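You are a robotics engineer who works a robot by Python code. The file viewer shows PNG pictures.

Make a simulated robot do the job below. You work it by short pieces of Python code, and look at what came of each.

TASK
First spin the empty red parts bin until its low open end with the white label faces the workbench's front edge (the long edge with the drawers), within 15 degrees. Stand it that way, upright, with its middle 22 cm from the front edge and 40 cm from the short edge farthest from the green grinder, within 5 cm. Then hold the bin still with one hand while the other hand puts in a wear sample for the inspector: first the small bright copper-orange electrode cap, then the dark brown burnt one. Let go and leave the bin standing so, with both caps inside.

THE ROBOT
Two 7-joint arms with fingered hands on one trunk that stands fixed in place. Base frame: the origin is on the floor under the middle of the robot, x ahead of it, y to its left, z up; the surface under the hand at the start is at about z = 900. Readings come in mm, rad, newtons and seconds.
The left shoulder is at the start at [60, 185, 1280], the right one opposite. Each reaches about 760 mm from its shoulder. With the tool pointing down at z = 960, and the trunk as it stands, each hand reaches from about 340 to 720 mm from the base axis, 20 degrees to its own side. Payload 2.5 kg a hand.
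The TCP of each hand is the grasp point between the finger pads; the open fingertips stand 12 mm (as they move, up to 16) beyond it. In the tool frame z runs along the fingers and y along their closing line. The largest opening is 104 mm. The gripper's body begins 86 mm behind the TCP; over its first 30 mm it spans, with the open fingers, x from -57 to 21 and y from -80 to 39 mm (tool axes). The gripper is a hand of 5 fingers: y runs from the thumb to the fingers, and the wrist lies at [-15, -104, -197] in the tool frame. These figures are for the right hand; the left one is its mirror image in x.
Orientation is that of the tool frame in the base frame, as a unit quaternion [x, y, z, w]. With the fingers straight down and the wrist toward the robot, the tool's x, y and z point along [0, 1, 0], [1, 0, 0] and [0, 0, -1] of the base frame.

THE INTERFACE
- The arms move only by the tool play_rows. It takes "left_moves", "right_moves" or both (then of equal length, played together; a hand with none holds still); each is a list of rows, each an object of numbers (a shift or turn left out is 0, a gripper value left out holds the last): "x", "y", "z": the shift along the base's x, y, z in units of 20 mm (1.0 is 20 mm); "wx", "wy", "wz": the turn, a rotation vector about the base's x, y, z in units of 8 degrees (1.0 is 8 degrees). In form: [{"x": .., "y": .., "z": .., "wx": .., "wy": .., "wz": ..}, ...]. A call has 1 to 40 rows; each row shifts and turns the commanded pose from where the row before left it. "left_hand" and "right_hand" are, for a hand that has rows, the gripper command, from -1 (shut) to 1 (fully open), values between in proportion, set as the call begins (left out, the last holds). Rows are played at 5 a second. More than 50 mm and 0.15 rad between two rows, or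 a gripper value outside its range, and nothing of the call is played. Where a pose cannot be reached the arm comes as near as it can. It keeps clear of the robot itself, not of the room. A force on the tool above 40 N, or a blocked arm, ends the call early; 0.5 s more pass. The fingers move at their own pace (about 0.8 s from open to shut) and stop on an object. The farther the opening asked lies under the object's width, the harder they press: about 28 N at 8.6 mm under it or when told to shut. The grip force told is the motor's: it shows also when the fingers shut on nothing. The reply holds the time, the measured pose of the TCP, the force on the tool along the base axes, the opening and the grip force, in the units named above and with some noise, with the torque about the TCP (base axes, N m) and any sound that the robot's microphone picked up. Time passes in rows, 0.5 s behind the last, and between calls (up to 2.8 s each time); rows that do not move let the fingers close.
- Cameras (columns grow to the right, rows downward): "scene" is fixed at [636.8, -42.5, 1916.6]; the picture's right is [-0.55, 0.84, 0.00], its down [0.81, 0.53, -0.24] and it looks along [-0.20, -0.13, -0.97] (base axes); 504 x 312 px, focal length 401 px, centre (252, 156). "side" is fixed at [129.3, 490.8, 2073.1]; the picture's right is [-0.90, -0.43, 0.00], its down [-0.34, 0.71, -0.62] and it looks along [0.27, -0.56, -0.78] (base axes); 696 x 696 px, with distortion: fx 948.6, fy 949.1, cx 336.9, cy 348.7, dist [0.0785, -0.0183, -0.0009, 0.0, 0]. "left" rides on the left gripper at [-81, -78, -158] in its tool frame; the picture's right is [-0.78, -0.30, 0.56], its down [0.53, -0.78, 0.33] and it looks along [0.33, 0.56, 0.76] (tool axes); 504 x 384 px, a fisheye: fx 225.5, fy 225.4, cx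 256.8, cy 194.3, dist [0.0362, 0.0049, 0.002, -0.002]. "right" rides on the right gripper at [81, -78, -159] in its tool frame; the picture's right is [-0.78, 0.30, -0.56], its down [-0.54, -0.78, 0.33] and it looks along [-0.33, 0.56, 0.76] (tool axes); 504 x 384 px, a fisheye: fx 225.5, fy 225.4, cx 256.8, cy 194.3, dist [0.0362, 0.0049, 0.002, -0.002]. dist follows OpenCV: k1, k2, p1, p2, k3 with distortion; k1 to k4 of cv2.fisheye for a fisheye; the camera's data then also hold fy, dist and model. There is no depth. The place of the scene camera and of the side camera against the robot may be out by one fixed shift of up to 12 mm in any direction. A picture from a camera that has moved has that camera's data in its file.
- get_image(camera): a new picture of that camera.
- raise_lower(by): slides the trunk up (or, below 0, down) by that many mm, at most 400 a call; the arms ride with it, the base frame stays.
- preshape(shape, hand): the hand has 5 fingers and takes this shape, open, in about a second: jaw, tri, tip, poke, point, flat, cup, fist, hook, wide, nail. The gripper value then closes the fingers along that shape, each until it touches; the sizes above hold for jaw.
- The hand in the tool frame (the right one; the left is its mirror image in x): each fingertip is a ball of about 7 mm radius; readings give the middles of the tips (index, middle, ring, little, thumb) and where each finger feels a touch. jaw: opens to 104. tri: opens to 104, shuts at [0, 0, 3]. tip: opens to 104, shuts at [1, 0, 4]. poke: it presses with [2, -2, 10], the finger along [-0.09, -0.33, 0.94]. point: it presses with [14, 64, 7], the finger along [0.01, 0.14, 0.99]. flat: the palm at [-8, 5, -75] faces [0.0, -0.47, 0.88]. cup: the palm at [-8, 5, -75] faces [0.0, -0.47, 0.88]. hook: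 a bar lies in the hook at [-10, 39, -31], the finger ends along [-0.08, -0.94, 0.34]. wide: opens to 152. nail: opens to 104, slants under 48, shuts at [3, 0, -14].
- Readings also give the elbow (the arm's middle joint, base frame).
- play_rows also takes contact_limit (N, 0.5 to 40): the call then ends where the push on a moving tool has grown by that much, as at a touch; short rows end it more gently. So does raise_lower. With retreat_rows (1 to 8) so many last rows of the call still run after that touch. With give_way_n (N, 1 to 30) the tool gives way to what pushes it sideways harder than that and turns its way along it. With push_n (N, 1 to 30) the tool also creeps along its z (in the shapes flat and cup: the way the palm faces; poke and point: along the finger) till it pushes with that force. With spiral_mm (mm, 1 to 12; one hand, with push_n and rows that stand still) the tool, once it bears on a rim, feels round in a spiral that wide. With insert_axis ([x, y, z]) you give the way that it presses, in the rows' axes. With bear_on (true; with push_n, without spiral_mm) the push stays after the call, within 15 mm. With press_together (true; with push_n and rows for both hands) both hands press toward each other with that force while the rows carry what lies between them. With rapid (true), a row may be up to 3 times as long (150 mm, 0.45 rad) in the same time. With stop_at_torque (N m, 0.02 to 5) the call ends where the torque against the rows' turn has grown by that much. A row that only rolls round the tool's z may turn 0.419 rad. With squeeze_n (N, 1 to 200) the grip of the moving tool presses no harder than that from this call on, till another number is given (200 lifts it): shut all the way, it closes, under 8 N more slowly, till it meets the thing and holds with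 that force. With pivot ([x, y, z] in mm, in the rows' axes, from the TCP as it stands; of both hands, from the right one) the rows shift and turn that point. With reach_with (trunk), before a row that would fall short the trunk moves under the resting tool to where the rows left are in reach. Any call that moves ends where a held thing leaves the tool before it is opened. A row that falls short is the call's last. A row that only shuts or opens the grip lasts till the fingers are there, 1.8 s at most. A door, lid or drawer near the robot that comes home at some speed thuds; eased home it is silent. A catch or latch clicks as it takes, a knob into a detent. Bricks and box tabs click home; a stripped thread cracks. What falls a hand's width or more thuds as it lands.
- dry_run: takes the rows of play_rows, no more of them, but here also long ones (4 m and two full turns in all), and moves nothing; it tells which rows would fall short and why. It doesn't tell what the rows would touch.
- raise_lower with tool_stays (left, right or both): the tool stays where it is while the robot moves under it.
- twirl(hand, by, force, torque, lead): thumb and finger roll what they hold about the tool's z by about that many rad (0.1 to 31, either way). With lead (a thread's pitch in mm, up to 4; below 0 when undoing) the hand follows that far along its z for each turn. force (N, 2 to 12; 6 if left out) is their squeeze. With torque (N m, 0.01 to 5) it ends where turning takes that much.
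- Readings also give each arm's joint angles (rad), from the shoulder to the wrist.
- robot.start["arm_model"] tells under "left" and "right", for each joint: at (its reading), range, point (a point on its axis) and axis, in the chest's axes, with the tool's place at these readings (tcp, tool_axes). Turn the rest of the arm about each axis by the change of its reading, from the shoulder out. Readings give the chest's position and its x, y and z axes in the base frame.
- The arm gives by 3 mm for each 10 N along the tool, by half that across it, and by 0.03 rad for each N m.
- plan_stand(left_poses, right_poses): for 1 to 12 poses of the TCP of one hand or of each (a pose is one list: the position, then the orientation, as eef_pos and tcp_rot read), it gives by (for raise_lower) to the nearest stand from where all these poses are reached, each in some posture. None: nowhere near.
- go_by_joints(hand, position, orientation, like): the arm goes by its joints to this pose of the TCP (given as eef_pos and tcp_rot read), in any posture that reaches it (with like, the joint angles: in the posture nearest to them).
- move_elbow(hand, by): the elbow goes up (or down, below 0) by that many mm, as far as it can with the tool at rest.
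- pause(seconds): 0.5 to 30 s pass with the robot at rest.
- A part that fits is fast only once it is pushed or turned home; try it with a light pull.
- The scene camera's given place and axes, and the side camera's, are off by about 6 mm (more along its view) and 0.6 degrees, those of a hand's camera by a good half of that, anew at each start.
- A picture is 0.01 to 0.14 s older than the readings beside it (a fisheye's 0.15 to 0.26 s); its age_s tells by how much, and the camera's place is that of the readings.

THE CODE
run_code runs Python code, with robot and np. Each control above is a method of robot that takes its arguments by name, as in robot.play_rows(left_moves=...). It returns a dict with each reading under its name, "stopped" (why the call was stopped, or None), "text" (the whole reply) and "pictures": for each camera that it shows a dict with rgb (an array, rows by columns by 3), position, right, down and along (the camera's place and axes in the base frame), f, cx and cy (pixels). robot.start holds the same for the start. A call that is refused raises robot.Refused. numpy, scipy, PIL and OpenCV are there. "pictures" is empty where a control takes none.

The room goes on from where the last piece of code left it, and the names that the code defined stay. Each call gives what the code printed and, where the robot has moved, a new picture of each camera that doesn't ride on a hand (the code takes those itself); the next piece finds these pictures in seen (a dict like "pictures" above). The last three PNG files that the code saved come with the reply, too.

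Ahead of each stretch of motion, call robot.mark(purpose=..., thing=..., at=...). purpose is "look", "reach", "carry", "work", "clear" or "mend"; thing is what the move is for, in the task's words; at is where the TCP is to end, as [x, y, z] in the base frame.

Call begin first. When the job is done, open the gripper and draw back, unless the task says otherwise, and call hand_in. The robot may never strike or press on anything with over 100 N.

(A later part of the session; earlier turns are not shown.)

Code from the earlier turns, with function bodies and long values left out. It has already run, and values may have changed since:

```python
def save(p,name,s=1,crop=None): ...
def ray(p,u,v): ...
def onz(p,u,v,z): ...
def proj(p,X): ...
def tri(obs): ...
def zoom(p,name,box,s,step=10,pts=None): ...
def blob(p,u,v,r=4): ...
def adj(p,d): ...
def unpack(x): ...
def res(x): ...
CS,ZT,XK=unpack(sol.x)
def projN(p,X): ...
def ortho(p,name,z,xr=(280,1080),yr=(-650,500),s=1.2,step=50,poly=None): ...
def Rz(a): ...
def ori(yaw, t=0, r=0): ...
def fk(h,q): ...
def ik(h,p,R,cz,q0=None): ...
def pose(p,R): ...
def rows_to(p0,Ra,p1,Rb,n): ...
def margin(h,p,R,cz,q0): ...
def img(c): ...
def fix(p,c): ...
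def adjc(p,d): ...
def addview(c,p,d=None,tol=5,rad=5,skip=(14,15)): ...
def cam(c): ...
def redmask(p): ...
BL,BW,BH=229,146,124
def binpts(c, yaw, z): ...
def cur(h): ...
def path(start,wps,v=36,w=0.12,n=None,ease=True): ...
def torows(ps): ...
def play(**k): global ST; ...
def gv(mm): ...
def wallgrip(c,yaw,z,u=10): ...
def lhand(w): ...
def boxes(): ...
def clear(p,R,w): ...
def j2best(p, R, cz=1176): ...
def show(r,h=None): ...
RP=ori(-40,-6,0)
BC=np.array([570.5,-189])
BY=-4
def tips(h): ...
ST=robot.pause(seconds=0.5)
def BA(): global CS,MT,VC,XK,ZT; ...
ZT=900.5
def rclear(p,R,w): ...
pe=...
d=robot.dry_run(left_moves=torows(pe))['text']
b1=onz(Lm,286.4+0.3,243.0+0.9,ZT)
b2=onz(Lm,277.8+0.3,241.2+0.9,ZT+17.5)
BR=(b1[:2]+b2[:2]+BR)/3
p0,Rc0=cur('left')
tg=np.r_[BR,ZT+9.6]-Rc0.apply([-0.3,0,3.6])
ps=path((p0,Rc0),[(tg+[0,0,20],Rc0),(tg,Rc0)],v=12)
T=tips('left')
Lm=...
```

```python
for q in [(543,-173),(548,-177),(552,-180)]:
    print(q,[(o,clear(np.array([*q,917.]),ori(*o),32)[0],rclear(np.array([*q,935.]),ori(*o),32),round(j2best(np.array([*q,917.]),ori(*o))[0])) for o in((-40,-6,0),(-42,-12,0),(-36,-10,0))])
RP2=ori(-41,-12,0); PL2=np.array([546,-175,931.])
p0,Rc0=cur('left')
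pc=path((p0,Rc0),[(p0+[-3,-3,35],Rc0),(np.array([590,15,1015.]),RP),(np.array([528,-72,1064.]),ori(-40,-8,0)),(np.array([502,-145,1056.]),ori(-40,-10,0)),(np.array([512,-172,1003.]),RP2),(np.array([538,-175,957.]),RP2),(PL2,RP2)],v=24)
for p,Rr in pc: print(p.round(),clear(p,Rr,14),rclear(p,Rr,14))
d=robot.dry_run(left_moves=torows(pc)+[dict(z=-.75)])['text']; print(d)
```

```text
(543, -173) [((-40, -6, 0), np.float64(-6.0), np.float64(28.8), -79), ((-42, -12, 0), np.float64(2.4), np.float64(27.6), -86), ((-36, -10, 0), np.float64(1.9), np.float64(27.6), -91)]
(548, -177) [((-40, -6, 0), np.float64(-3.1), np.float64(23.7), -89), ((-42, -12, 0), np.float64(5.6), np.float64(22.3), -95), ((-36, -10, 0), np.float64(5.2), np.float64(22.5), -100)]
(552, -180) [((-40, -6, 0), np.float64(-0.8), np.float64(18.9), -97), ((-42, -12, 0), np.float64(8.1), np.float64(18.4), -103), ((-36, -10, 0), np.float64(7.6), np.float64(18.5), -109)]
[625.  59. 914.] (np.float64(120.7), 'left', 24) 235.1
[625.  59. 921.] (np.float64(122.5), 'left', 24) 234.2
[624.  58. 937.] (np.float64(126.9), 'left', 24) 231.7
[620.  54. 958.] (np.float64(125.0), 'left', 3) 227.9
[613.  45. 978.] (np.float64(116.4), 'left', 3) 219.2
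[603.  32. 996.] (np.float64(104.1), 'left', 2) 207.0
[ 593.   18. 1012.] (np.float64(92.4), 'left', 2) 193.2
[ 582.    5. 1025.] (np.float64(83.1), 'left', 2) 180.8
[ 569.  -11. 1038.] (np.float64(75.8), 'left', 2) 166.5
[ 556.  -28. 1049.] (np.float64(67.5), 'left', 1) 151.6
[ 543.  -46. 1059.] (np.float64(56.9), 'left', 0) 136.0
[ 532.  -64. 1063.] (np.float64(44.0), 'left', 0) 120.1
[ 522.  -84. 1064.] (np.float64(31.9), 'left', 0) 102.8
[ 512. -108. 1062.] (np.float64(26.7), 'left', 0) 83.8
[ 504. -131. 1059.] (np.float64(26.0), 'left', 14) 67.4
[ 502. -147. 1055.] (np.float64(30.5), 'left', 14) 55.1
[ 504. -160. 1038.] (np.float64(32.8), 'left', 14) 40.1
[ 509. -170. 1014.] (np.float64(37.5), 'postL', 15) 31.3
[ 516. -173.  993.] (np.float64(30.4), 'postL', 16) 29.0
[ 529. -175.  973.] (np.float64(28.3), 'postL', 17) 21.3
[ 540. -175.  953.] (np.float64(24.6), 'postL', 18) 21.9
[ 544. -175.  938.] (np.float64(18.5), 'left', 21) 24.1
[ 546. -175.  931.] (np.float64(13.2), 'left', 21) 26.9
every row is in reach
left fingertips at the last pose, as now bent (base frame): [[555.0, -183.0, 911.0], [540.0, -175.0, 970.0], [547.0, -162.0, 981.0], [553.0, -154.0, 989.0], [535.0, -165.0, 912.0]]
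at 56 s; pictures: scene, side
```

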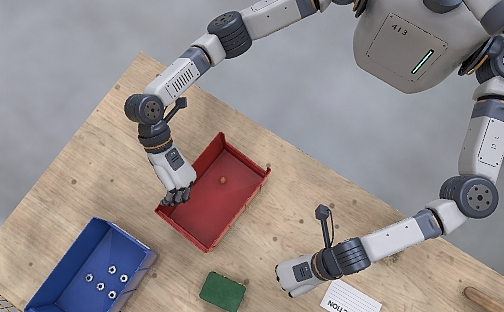

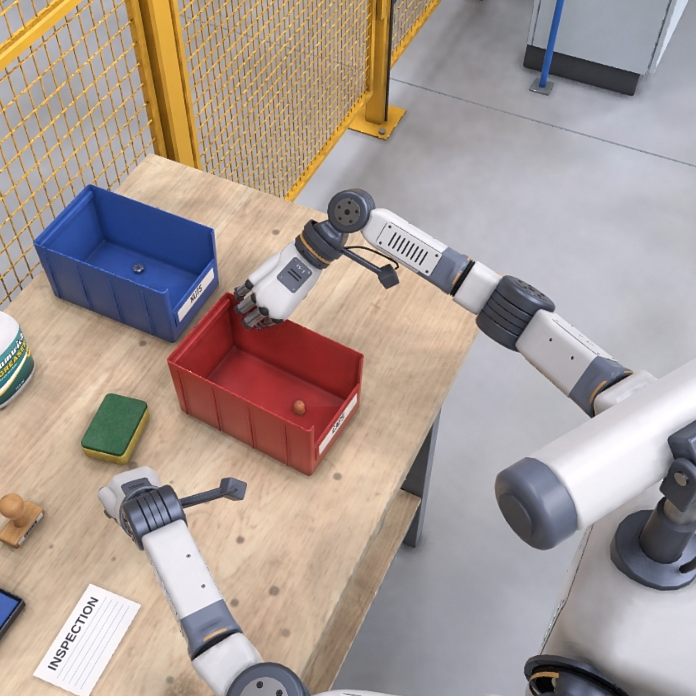

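```python
RP2=ori(-42,-16,0); PL2=np.array([548,-177,931.])
print(clear(np.r_[PL2[:2],916],RP2,32),rclear(np.r_[PL2[:2],916],RP2,32))
pc=path((p0,Rc0),[(p0+[-3,-3,35],Rc0),(np.array([590,15,1015.]),RP),(np.array([528,-72,1064.]),ori(-40,-9,0)),(np.array([502,-143,1056.]),ori(-41,-12,0)),(np.array([511,-168,1003.]),ori(-42,-15,0)),(np.array([538,-174,955.]),RP2),(PL2,RP2)],v=24)
m=[(clear(p,Rr,14)[0],rclear(p,Rr,14)) for p,Rr in pc]; print(np.array(m)[-9:].tolist())
d=robot.dry_run(left_moves=torows(pc)+[dict(z=-.75)])['text']; print(d)
if d.startswith('every') and np.min(m)>10:
    robot.mark(purpose='carry',thing='dark brown burnt electrode cap',at=[548,-177,917])
    show(play(left_moves=torows(pc)))
    Lm=cam('L'); save(Lm,'a.png',2); Sm=cam('S'); ortho(Sm,'c.png',ZT+BH,xr=(380,780),yr=(-400,0),s=2,step=20,poly=[binpts(BC,BY,0)])
```

```text
(np.float64(11.5), 'left', 21) 32.6
[[25.6, 67.8], [29.0, 55.9], [29.3, 42.0], [33.7, 35.0], [27.3, 33.0], [25.8, 23.6], [24.0, 23.0], [23.1, 23.5], [19.2, 25.4]]
every row is in reach
left fingertips at the last pose, as now bent (base frame): [[557.0, -185.0, 911.0], [539.0, -180.0, 969.0], [546.0, -168.0, 982.0], [552.0, -161.0, 991.0], [537.0, -167.0, 912.0]]
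stopped: None
  time_s: 61.2
  left_eef_pos: [548.7, -178.1, 930.0]
  left_tcp_rot: [0.905, 0.402, 0.126, -0.058]
  left_ft_force: [0.3, -0.1, 0.0]
  left_torque: [0.03, -0.02, -0.03]
  left_width: 13.1
  left_grasp_force: 5.9
  left_shape: tip
  left_fingertips: [[-0.8, 11.5, 4.0], [8.4, -2.9, -57.8], [24.3, -5.2, -65.1], [37.0, -6.5, -69.8], [-1.0, -14.3, 2.8]]
  left_touch: [[0.0, 8.0, 4.1], -, -, -, [-1.5, -8.9, 2.9]]
  left_joint angles: [1.473, -0.307, -1.628, 0.796, 0.993, -0.998, 0.457]
  left_elbow: [310.4, 87.0, 1147.8]
  right_eef_pos: [627.5, -262.8, 998.5]
  right_tcp_rot: [0.026, 0.959, 0.007, 0.284]
  right_ft_force: [-0.5, -0.6, -0.1]
  right_torque: [-0.01, 0.0, -0.01]
  right_width: 0.0
  right_grasp_force: 15.8
  right_shape: jaw
  right_fingertips: [[5.7, 4.7, 4.0], [-10.7, 4.0, 3.2], [-27.6, 4.7, 0.6], [-41.9, 1.0, -12.5], [-0.8, -9.1, 2.7]]
  right_touch: [[6.6, -1.1, 4.3], [-10.8, -0.9, 2.3], [-28.1, -0.3, 0.2], -, [-1.3, -4.1, 3.0]]
  right_joint angles: [1.229, 0.651, -0.674, 0.82, 1.583, -1.323, -1.758]
  right_elbow: [274.9, -337.7, 1112.7]
  left joints allow a turn about the tool's z of: [0.524, -0.349]
  chest position: [-0.3, -1.3, 1172.1]
at 61 s; pictures: scene, side, a.png, c.png
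```

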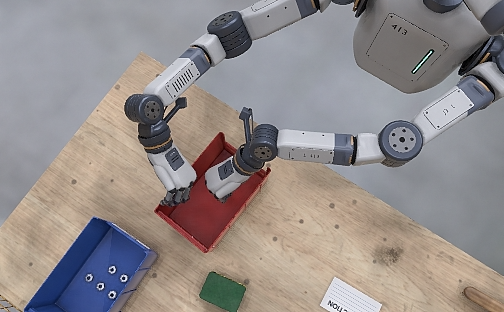

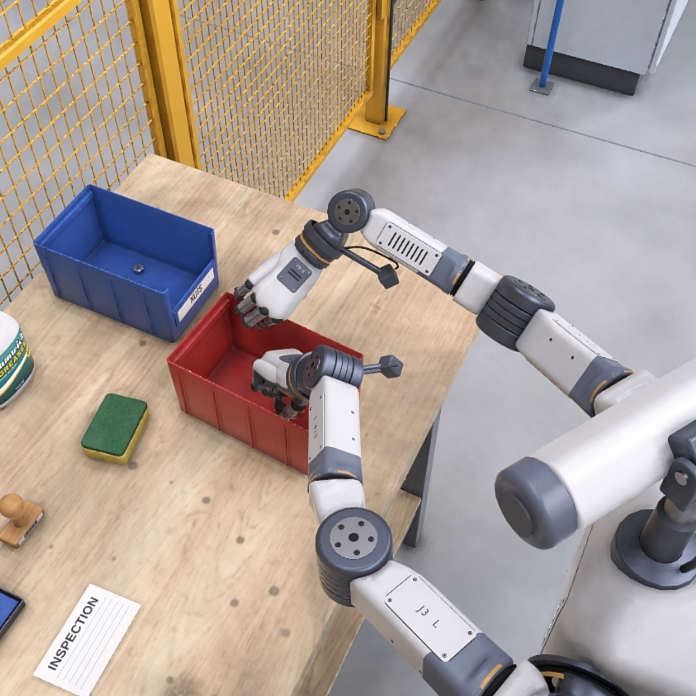

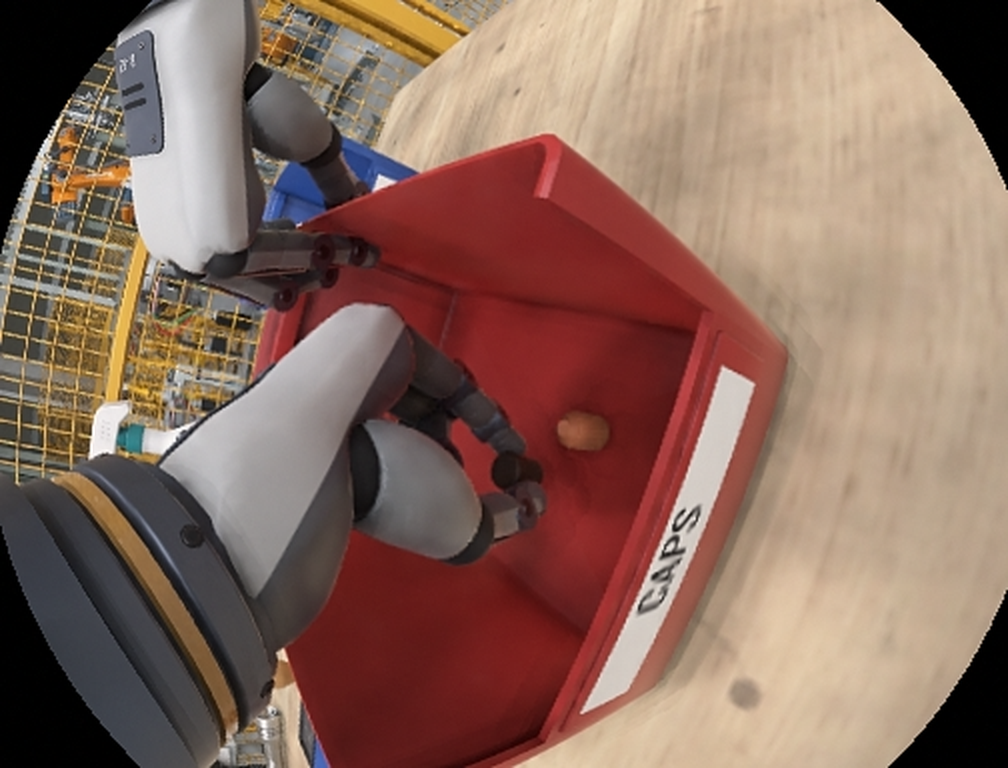

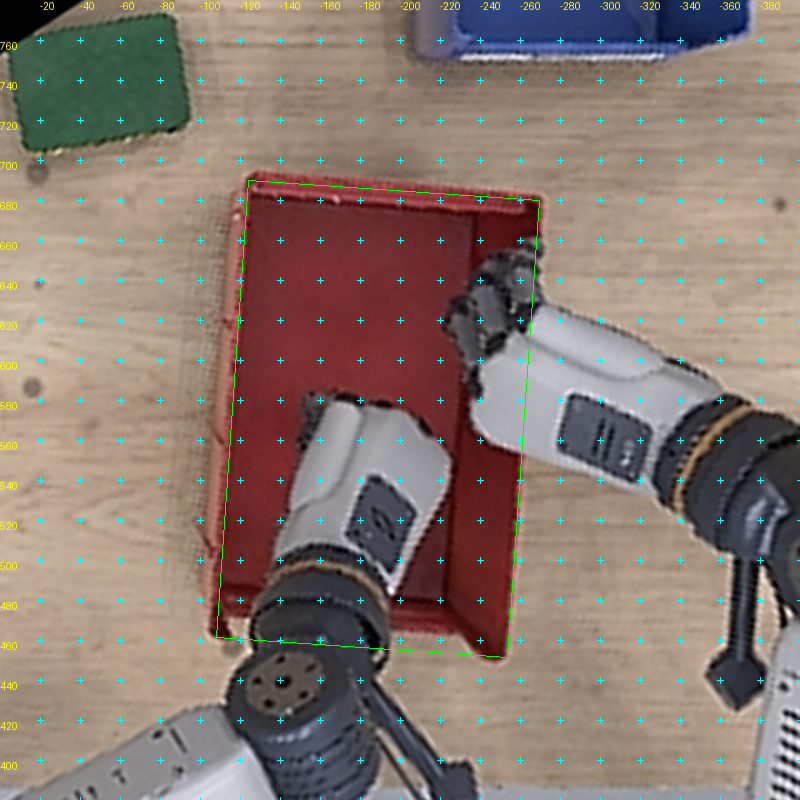

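```python
p0,Rc0=cur('left')
ps=path((p0,Rc0),[(p0+[0,0,-13.5],Rc0)],n=5)
show(play(left_moves=torows(ps),contact_limit=2.5),'left')
robot.mark(purpose='clear',thing='dark brown burnt electrode cap',at=[440,60,1110])
show(play(left_moves=[{}]*3,left_hand=gv(34)))
Lm=cam('L'); zoom(Lm,'a.png',(170,130,380,330),4)
```

```text
stopped: None
  time_s: 62.5
  left_eef_pos: [548.2, -176.9, 917.4]
  left_tcp_rot: [0.905, 0.402, 0.128, -0.058]
  left_ft_force: [-0.1, 1.0, 1.0]
  left_torque: [0.01, 0.0, 0.04]
  left_width: 13.1
  left_grasp_force: 5.8
  left_shape: tip
  left_fingertips: [[-0.8, 11.5, 4.0], [8.4, -2.9, -57.8], [24.3, -5.2, -65.1], [36.4, -5.2, -69.8], [-1.0, -14.3, 2.8]]
  left_touch: [[-0.4, 8.3, 3.4], -, -, -, [-1.1, -8.6, 4.1]]
  left_joint angles: [1.445, -0.307, -1.641, 0.791, 0.97, -0.977, 0.469]
  left_elbow: [308.5, 83.9, 1140.8]
  left joints allow a turn about the tool's z of: [0.524, -0.349]
  chest position: [-0.4, -1.2, 1172.1]
stopped: None
  time_s: 64.2
  left_eef_pos: [547.8, -177.3, 917.1]
  left_tcp_rot: [0.905, 0.402, 0.128, -0.058]
  left_ft_force: [0.3, -0.1, 0.0]
  left_mean force: [-0.2, 0.24, 0.53]
  left_torque: [-0.01, -0.02, -0.02]
  left_width: 36.2
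  left_grasp_force: 0.1
  left_shape: tip
  left_fingertips: [[0.3, 24.6, 4.2], [9.7, -4.1, -47.3], [25.6, -7.3, -56.0], [36.9, -7.9, -61.9], [-0.1, -25.6, 3.0]]
  left_joint angles: [1.445, -0.307, -1.642, 0.791, 0.97, -0.977, 0.469]
  left_elbow: [308.5, 83.9, 1140.8]
  right_eef_pos: [627.5, -262.8, 998.5]
  right_tcp_rot: [0.026, 0.959, 0.008, 0.284]
  right_ft_force: [0.1, -0.8, 0.9]
  right_mean force: [0.1, -0.52, 0.49]
  right_torque: [0.0, -0.02, 0.07]
  right_width: 0.0
  right_grasp_force: 15.8
  right_shape: jaw
  right_fingertips: [[5.7, 4.7, 4.0], [-10.7, 4.0, 3.2], [-27.6, 4.7, 0.6], [-41.9, 1.0, -12.5], [-0.8, -9.1, 2.7]]
  right_touch: [[5.6, -0.9, 3.9], [-10.1, -0.7, 2.8], [-28.3, -0.6, 0.0], -, [-0.8, -3.5, 2.5]]
  right_joint angles: [1.227, 0.653, -0.674, 0.822, 1.583, -1.323, -1.758]
  right_elbow: [274.9, -338.3, 1112.7]
  left joints allow a turn about the tool's z of: [0.524, -0.349]
  chest position: [-0.3, -1.2, 1172.1]
at 64 s; pictures: scene, side, a.png
```

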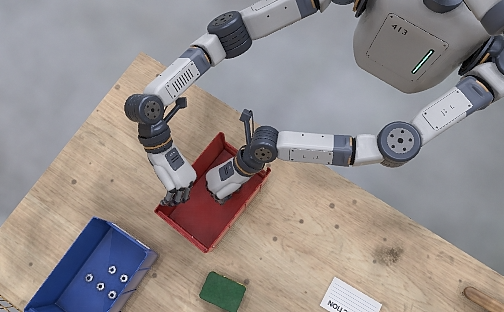

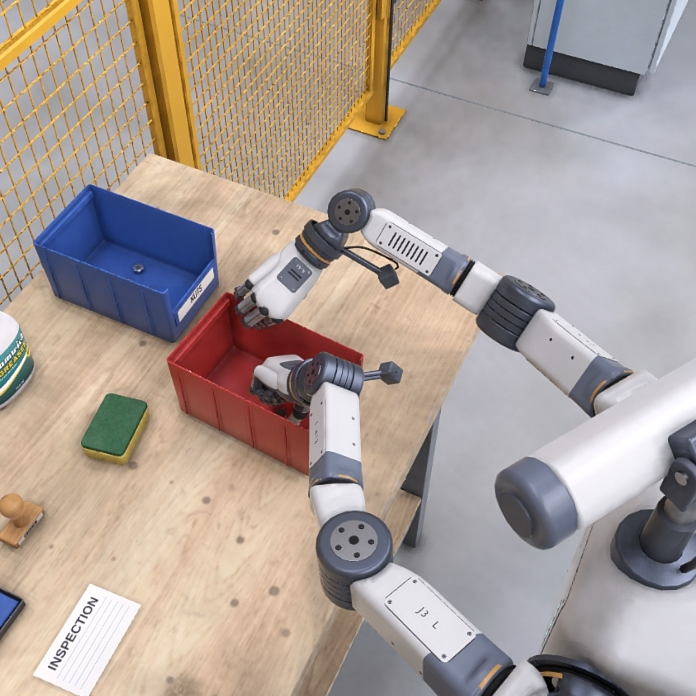

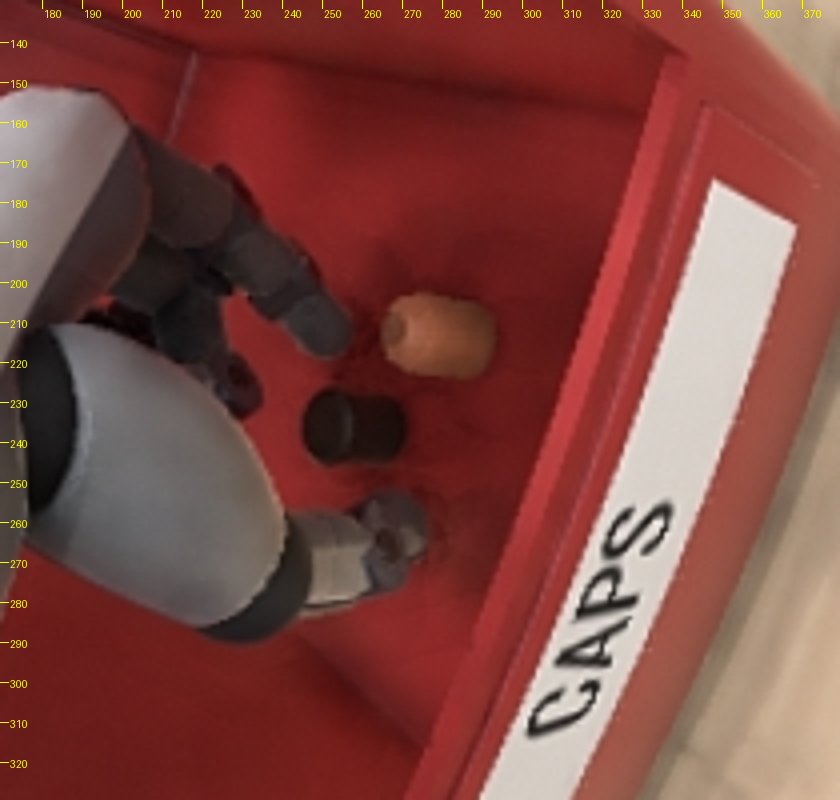

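```python
p0,Rc0=cur('left')
pe=path((p0,Rc0),[(np.array([541,-175,955.]),RP2),(np.array([513,-167,1005.]),ori(-42,-15,0)),(np.array([495,-138,1060.]),ori(-40,-12,0)),(np.array([470,-40,1095.]),ori(-32,-6,0)),(np.array([455,70,1105.]),ori(-22,0,0))],v=28)
m=[(clear(p,Rr,36)[0],rclear(p,Rr,36)) for p,Rr in pe]; print(np.min(m,0))
d=robot.dry_run(left_moves=torows(pe))['text']; print(d)
q0,Rq=cur('right')
pq=path((q0,Rq),[(q0+[-4,-2,58],Rq),(np.array([565,-320,1105.]),ori(75,26,2)),(np.array([500,-370,1125.]),ori(60,18,2))],v=28)
d2=robot.dry_run(right_moves=torows(pq))['text']; print(d2)
if d.startswith('every') and d2.startswith('every') and np.min(m)>9:
    robot.mark(purpose='clear',thing='dark brown burnt electrode cap',at=[455,70,1105])
    show(play(left_moves=torows(pe)),'left')
    if ST['stopped'] is None:
        robot.mark(purpose='clear',thing='red parts bin',at=[500,-370,1125])
        show(play(right_moves=[{}]*2,right_hand=gv(60)),'right')
        show(play(right_moves=torows(pq)+[{}]),'right')
Sm,Dm,Lm,Rm_=cam('S'),cam('D'),cam('L'),cam('R')
ortho(Sm,'a.png',ZT+BH,xr=(380,780),yr=(-400,0),s=2.5,step=20,poly=[binpts((571,-194.7),0,0)])
zoom(Dm,'b.png',(150,270,400,500),4); ortho(Sm,'c.png',ZT,xr=(320,1060),yr=(-650,350),s=1.1)
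```

```text
[12.5 18.5]
every row is in reach
left fingertips at the last pose, as now bent (base frame): [[476.0, 61.0, 1101.0], [454.0, 80.0, 1152.0], [457.0, 96.0, 1161.0], [461.0, 107.0, 1167.0], [431.0, 79.0, 1102.0]]
every row is in reach
right fingertips at the last pose, as now bent (base frame): [[498.0, -364.0, 1119.0], [512.0, -372.0, 1126.0], [525.0, -380.0, 1134.0], [532.0, -388.0, 1149.0], [496.0, -378.0, 1122.0]]
stopped: None
  time_s: 68.0
  left_eef_pos: [453.5, 70.7, 1103.6]
  left_tcp_rot: [0.83, 0.558, -0.002, 0.002]
  left_ft_force: [0.2, -0.4, -0.2]
  left_torque: [-0.02, 0.0, 0.03]
  left_width: 36.1
  left_grasp_force: 0.0
  left_shape: tip
  left_fingertips: [[0.3, 24.6, 4.2], [9.7, -4.1, -47.3], [25.6, -7.3, -56.0], [36.9, -7.9, -61.9], [-0.1, -25.6, 3.0]]
  left_joint angles: [1.703, 0.724, -1.246, 1.93, 1.339, -1.478, 0.817]
  left_elbow: [271.4, 349.9, 1205.9]
  left joints allow a turn about the tool's z of: [2.094, -2.443]
  chest position: [-0.3, -1.1, 1172.5]
stopped: None
  time_s: 69.5
  right_eef_pos: [627.6, -262.7, 998.3]
  right_tcp_rot: [0.027, 0.959, 0.008, 0.284]
  right_ft_force: [0.1, 0.5, -0.2]
  right_mean force: [0.04, 0.17, 0.16]
  right_torque: [-0.01, 0.01, -0.04]
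  right_width: 58.7
  right_grasp_force: 0.2
  right_shape: jaw
  right_fingertips: [[5.8, 36.7, 3.4], [-11.7, 37.0, 4.8], [-27.3, 36.1, -0.1], [-41.7, 38.4, -13.3], [-0.1, -38.0, 3.4]]
  right_joint angles: [1.227, 0.651, -0.674, 0.822, 1.583, -1.323, -1.758]
  right_elbow: [274.9, -338.3, 1112.7]
  right joints allow a turn about the tool's z of: [4.014, -0.349]
  chest position: [-0.3, -1.2, 1172.5]
stopped: None
  time_s: 72.1
  right_eef_pos: [498.5, -370.9, 1124.8]
  right_tcp_rot: [0.254, 0.954, -0.023, 0.158]
  right_ft_force: [0.3, -1.3, 0.1]
  right_torque: [0.03, 0.0, 0.01]
  right_width: 59.0
  right_grasp_force: 0.0
  right_shape: jaw
  right_fingertips: [[5.8, 36.7, 3.4], [-11.7, 37.0, 4.8], [-27.3, 36.1, -0.1], [-41.7, 38.4, -13.3], [-0.1, -38.0, 3.4]]
  right_joint angles: [1.3, 1.087, -0.569, 1.265, 1.606, -1.62, -1.023]
  right_elbow: [195.0, -420.3, 1161.6]
  right joints allow a turn about the tool's z of: [4.014, -0.698]
  chest position: [0.3, 0.7, 1178.7]
at 72 s; pictures: scene, side, a.png, b.png, c.png
```

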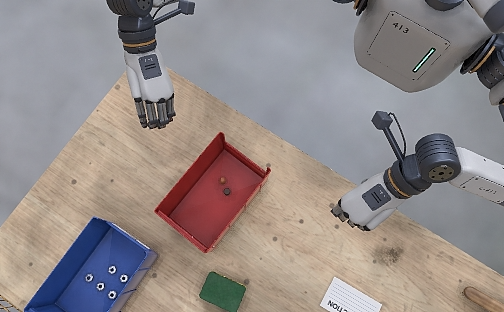

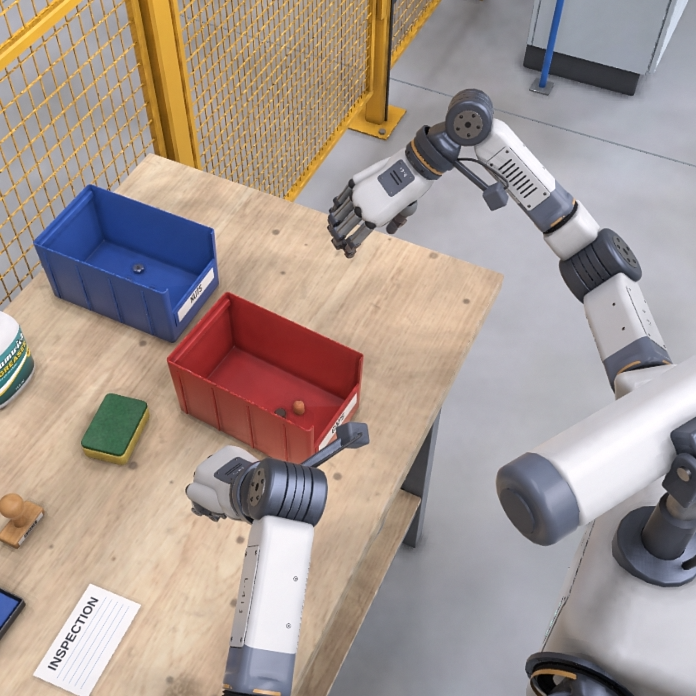

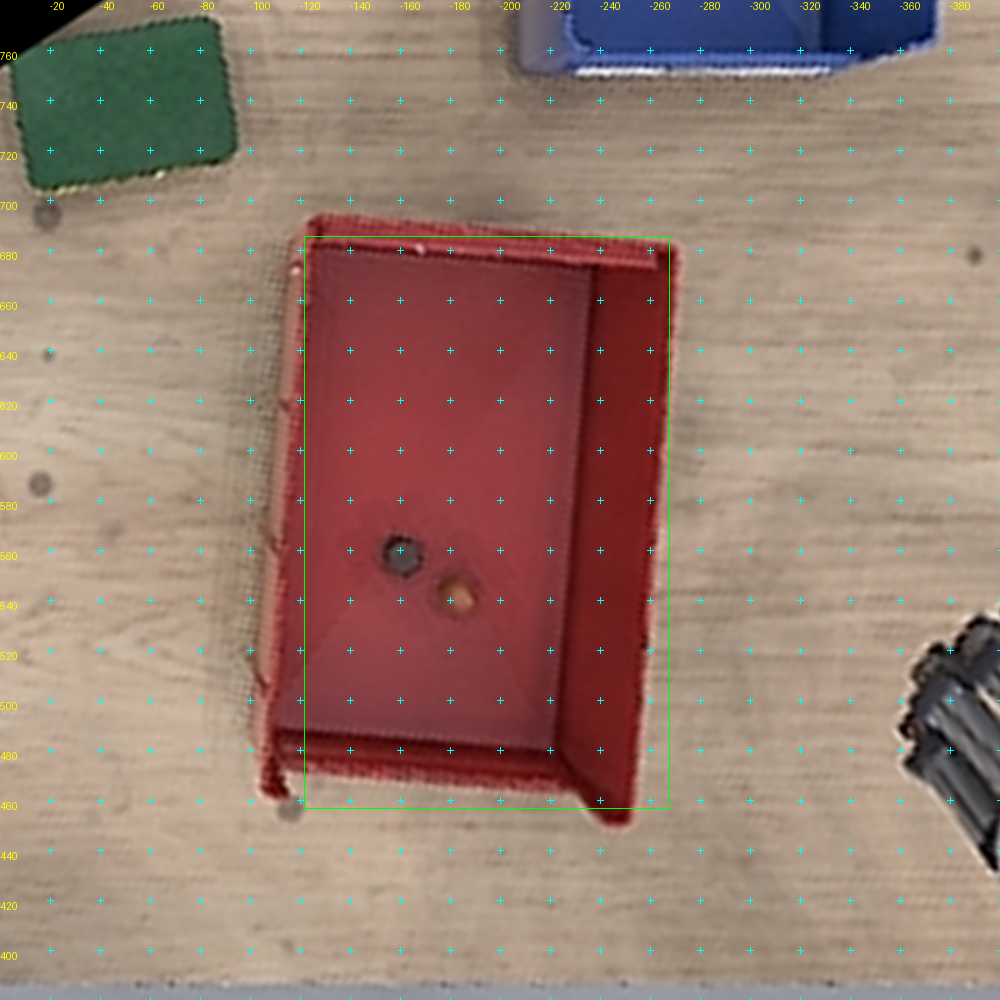

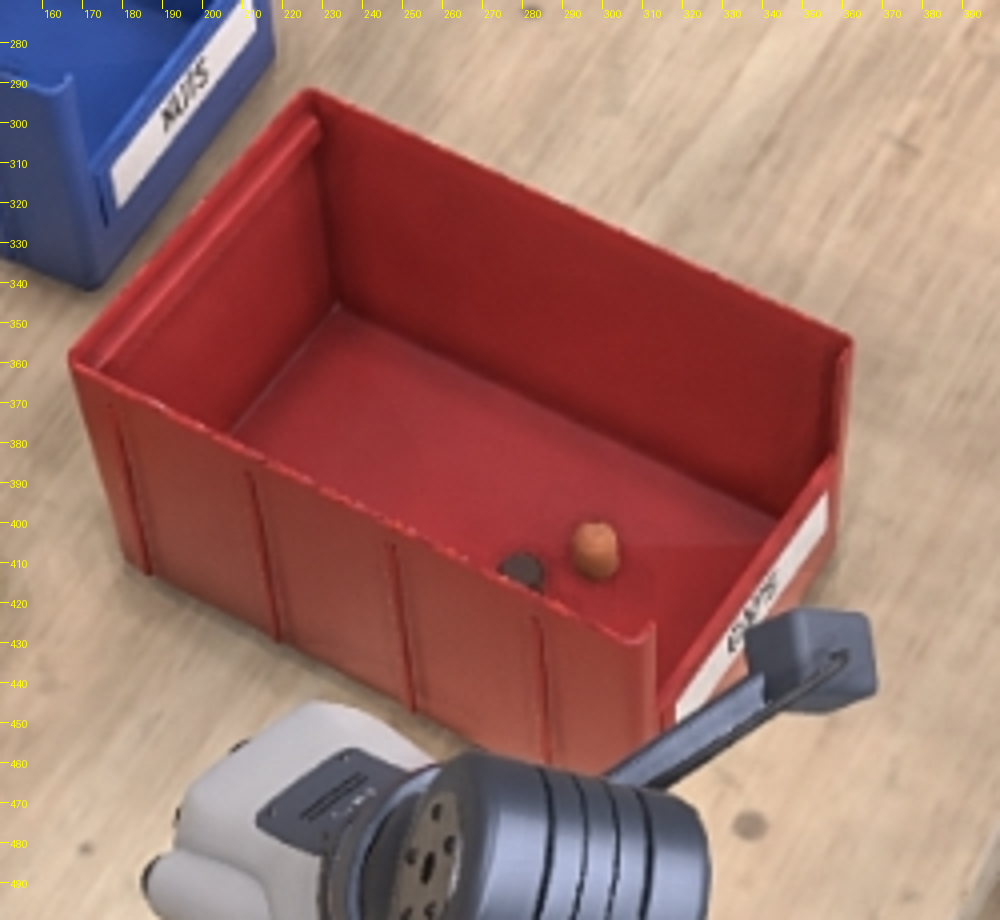

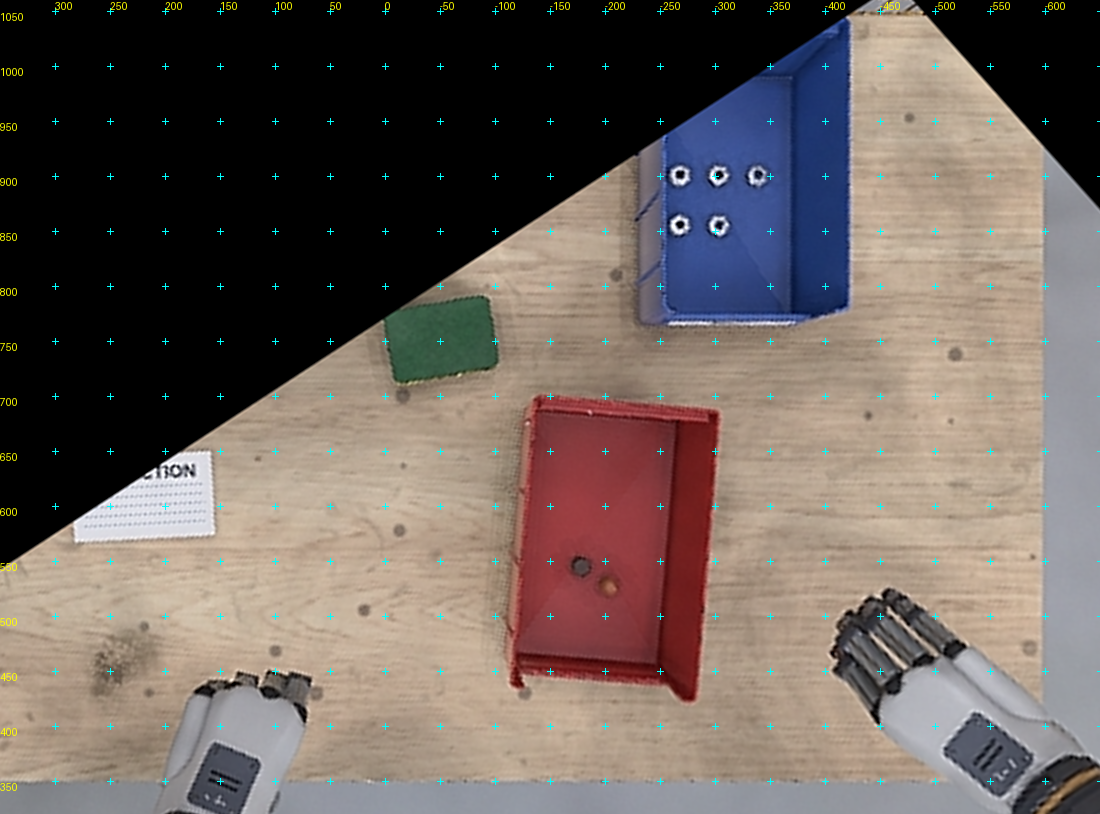

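Request:
hand_in()

```text
Handed in.
```

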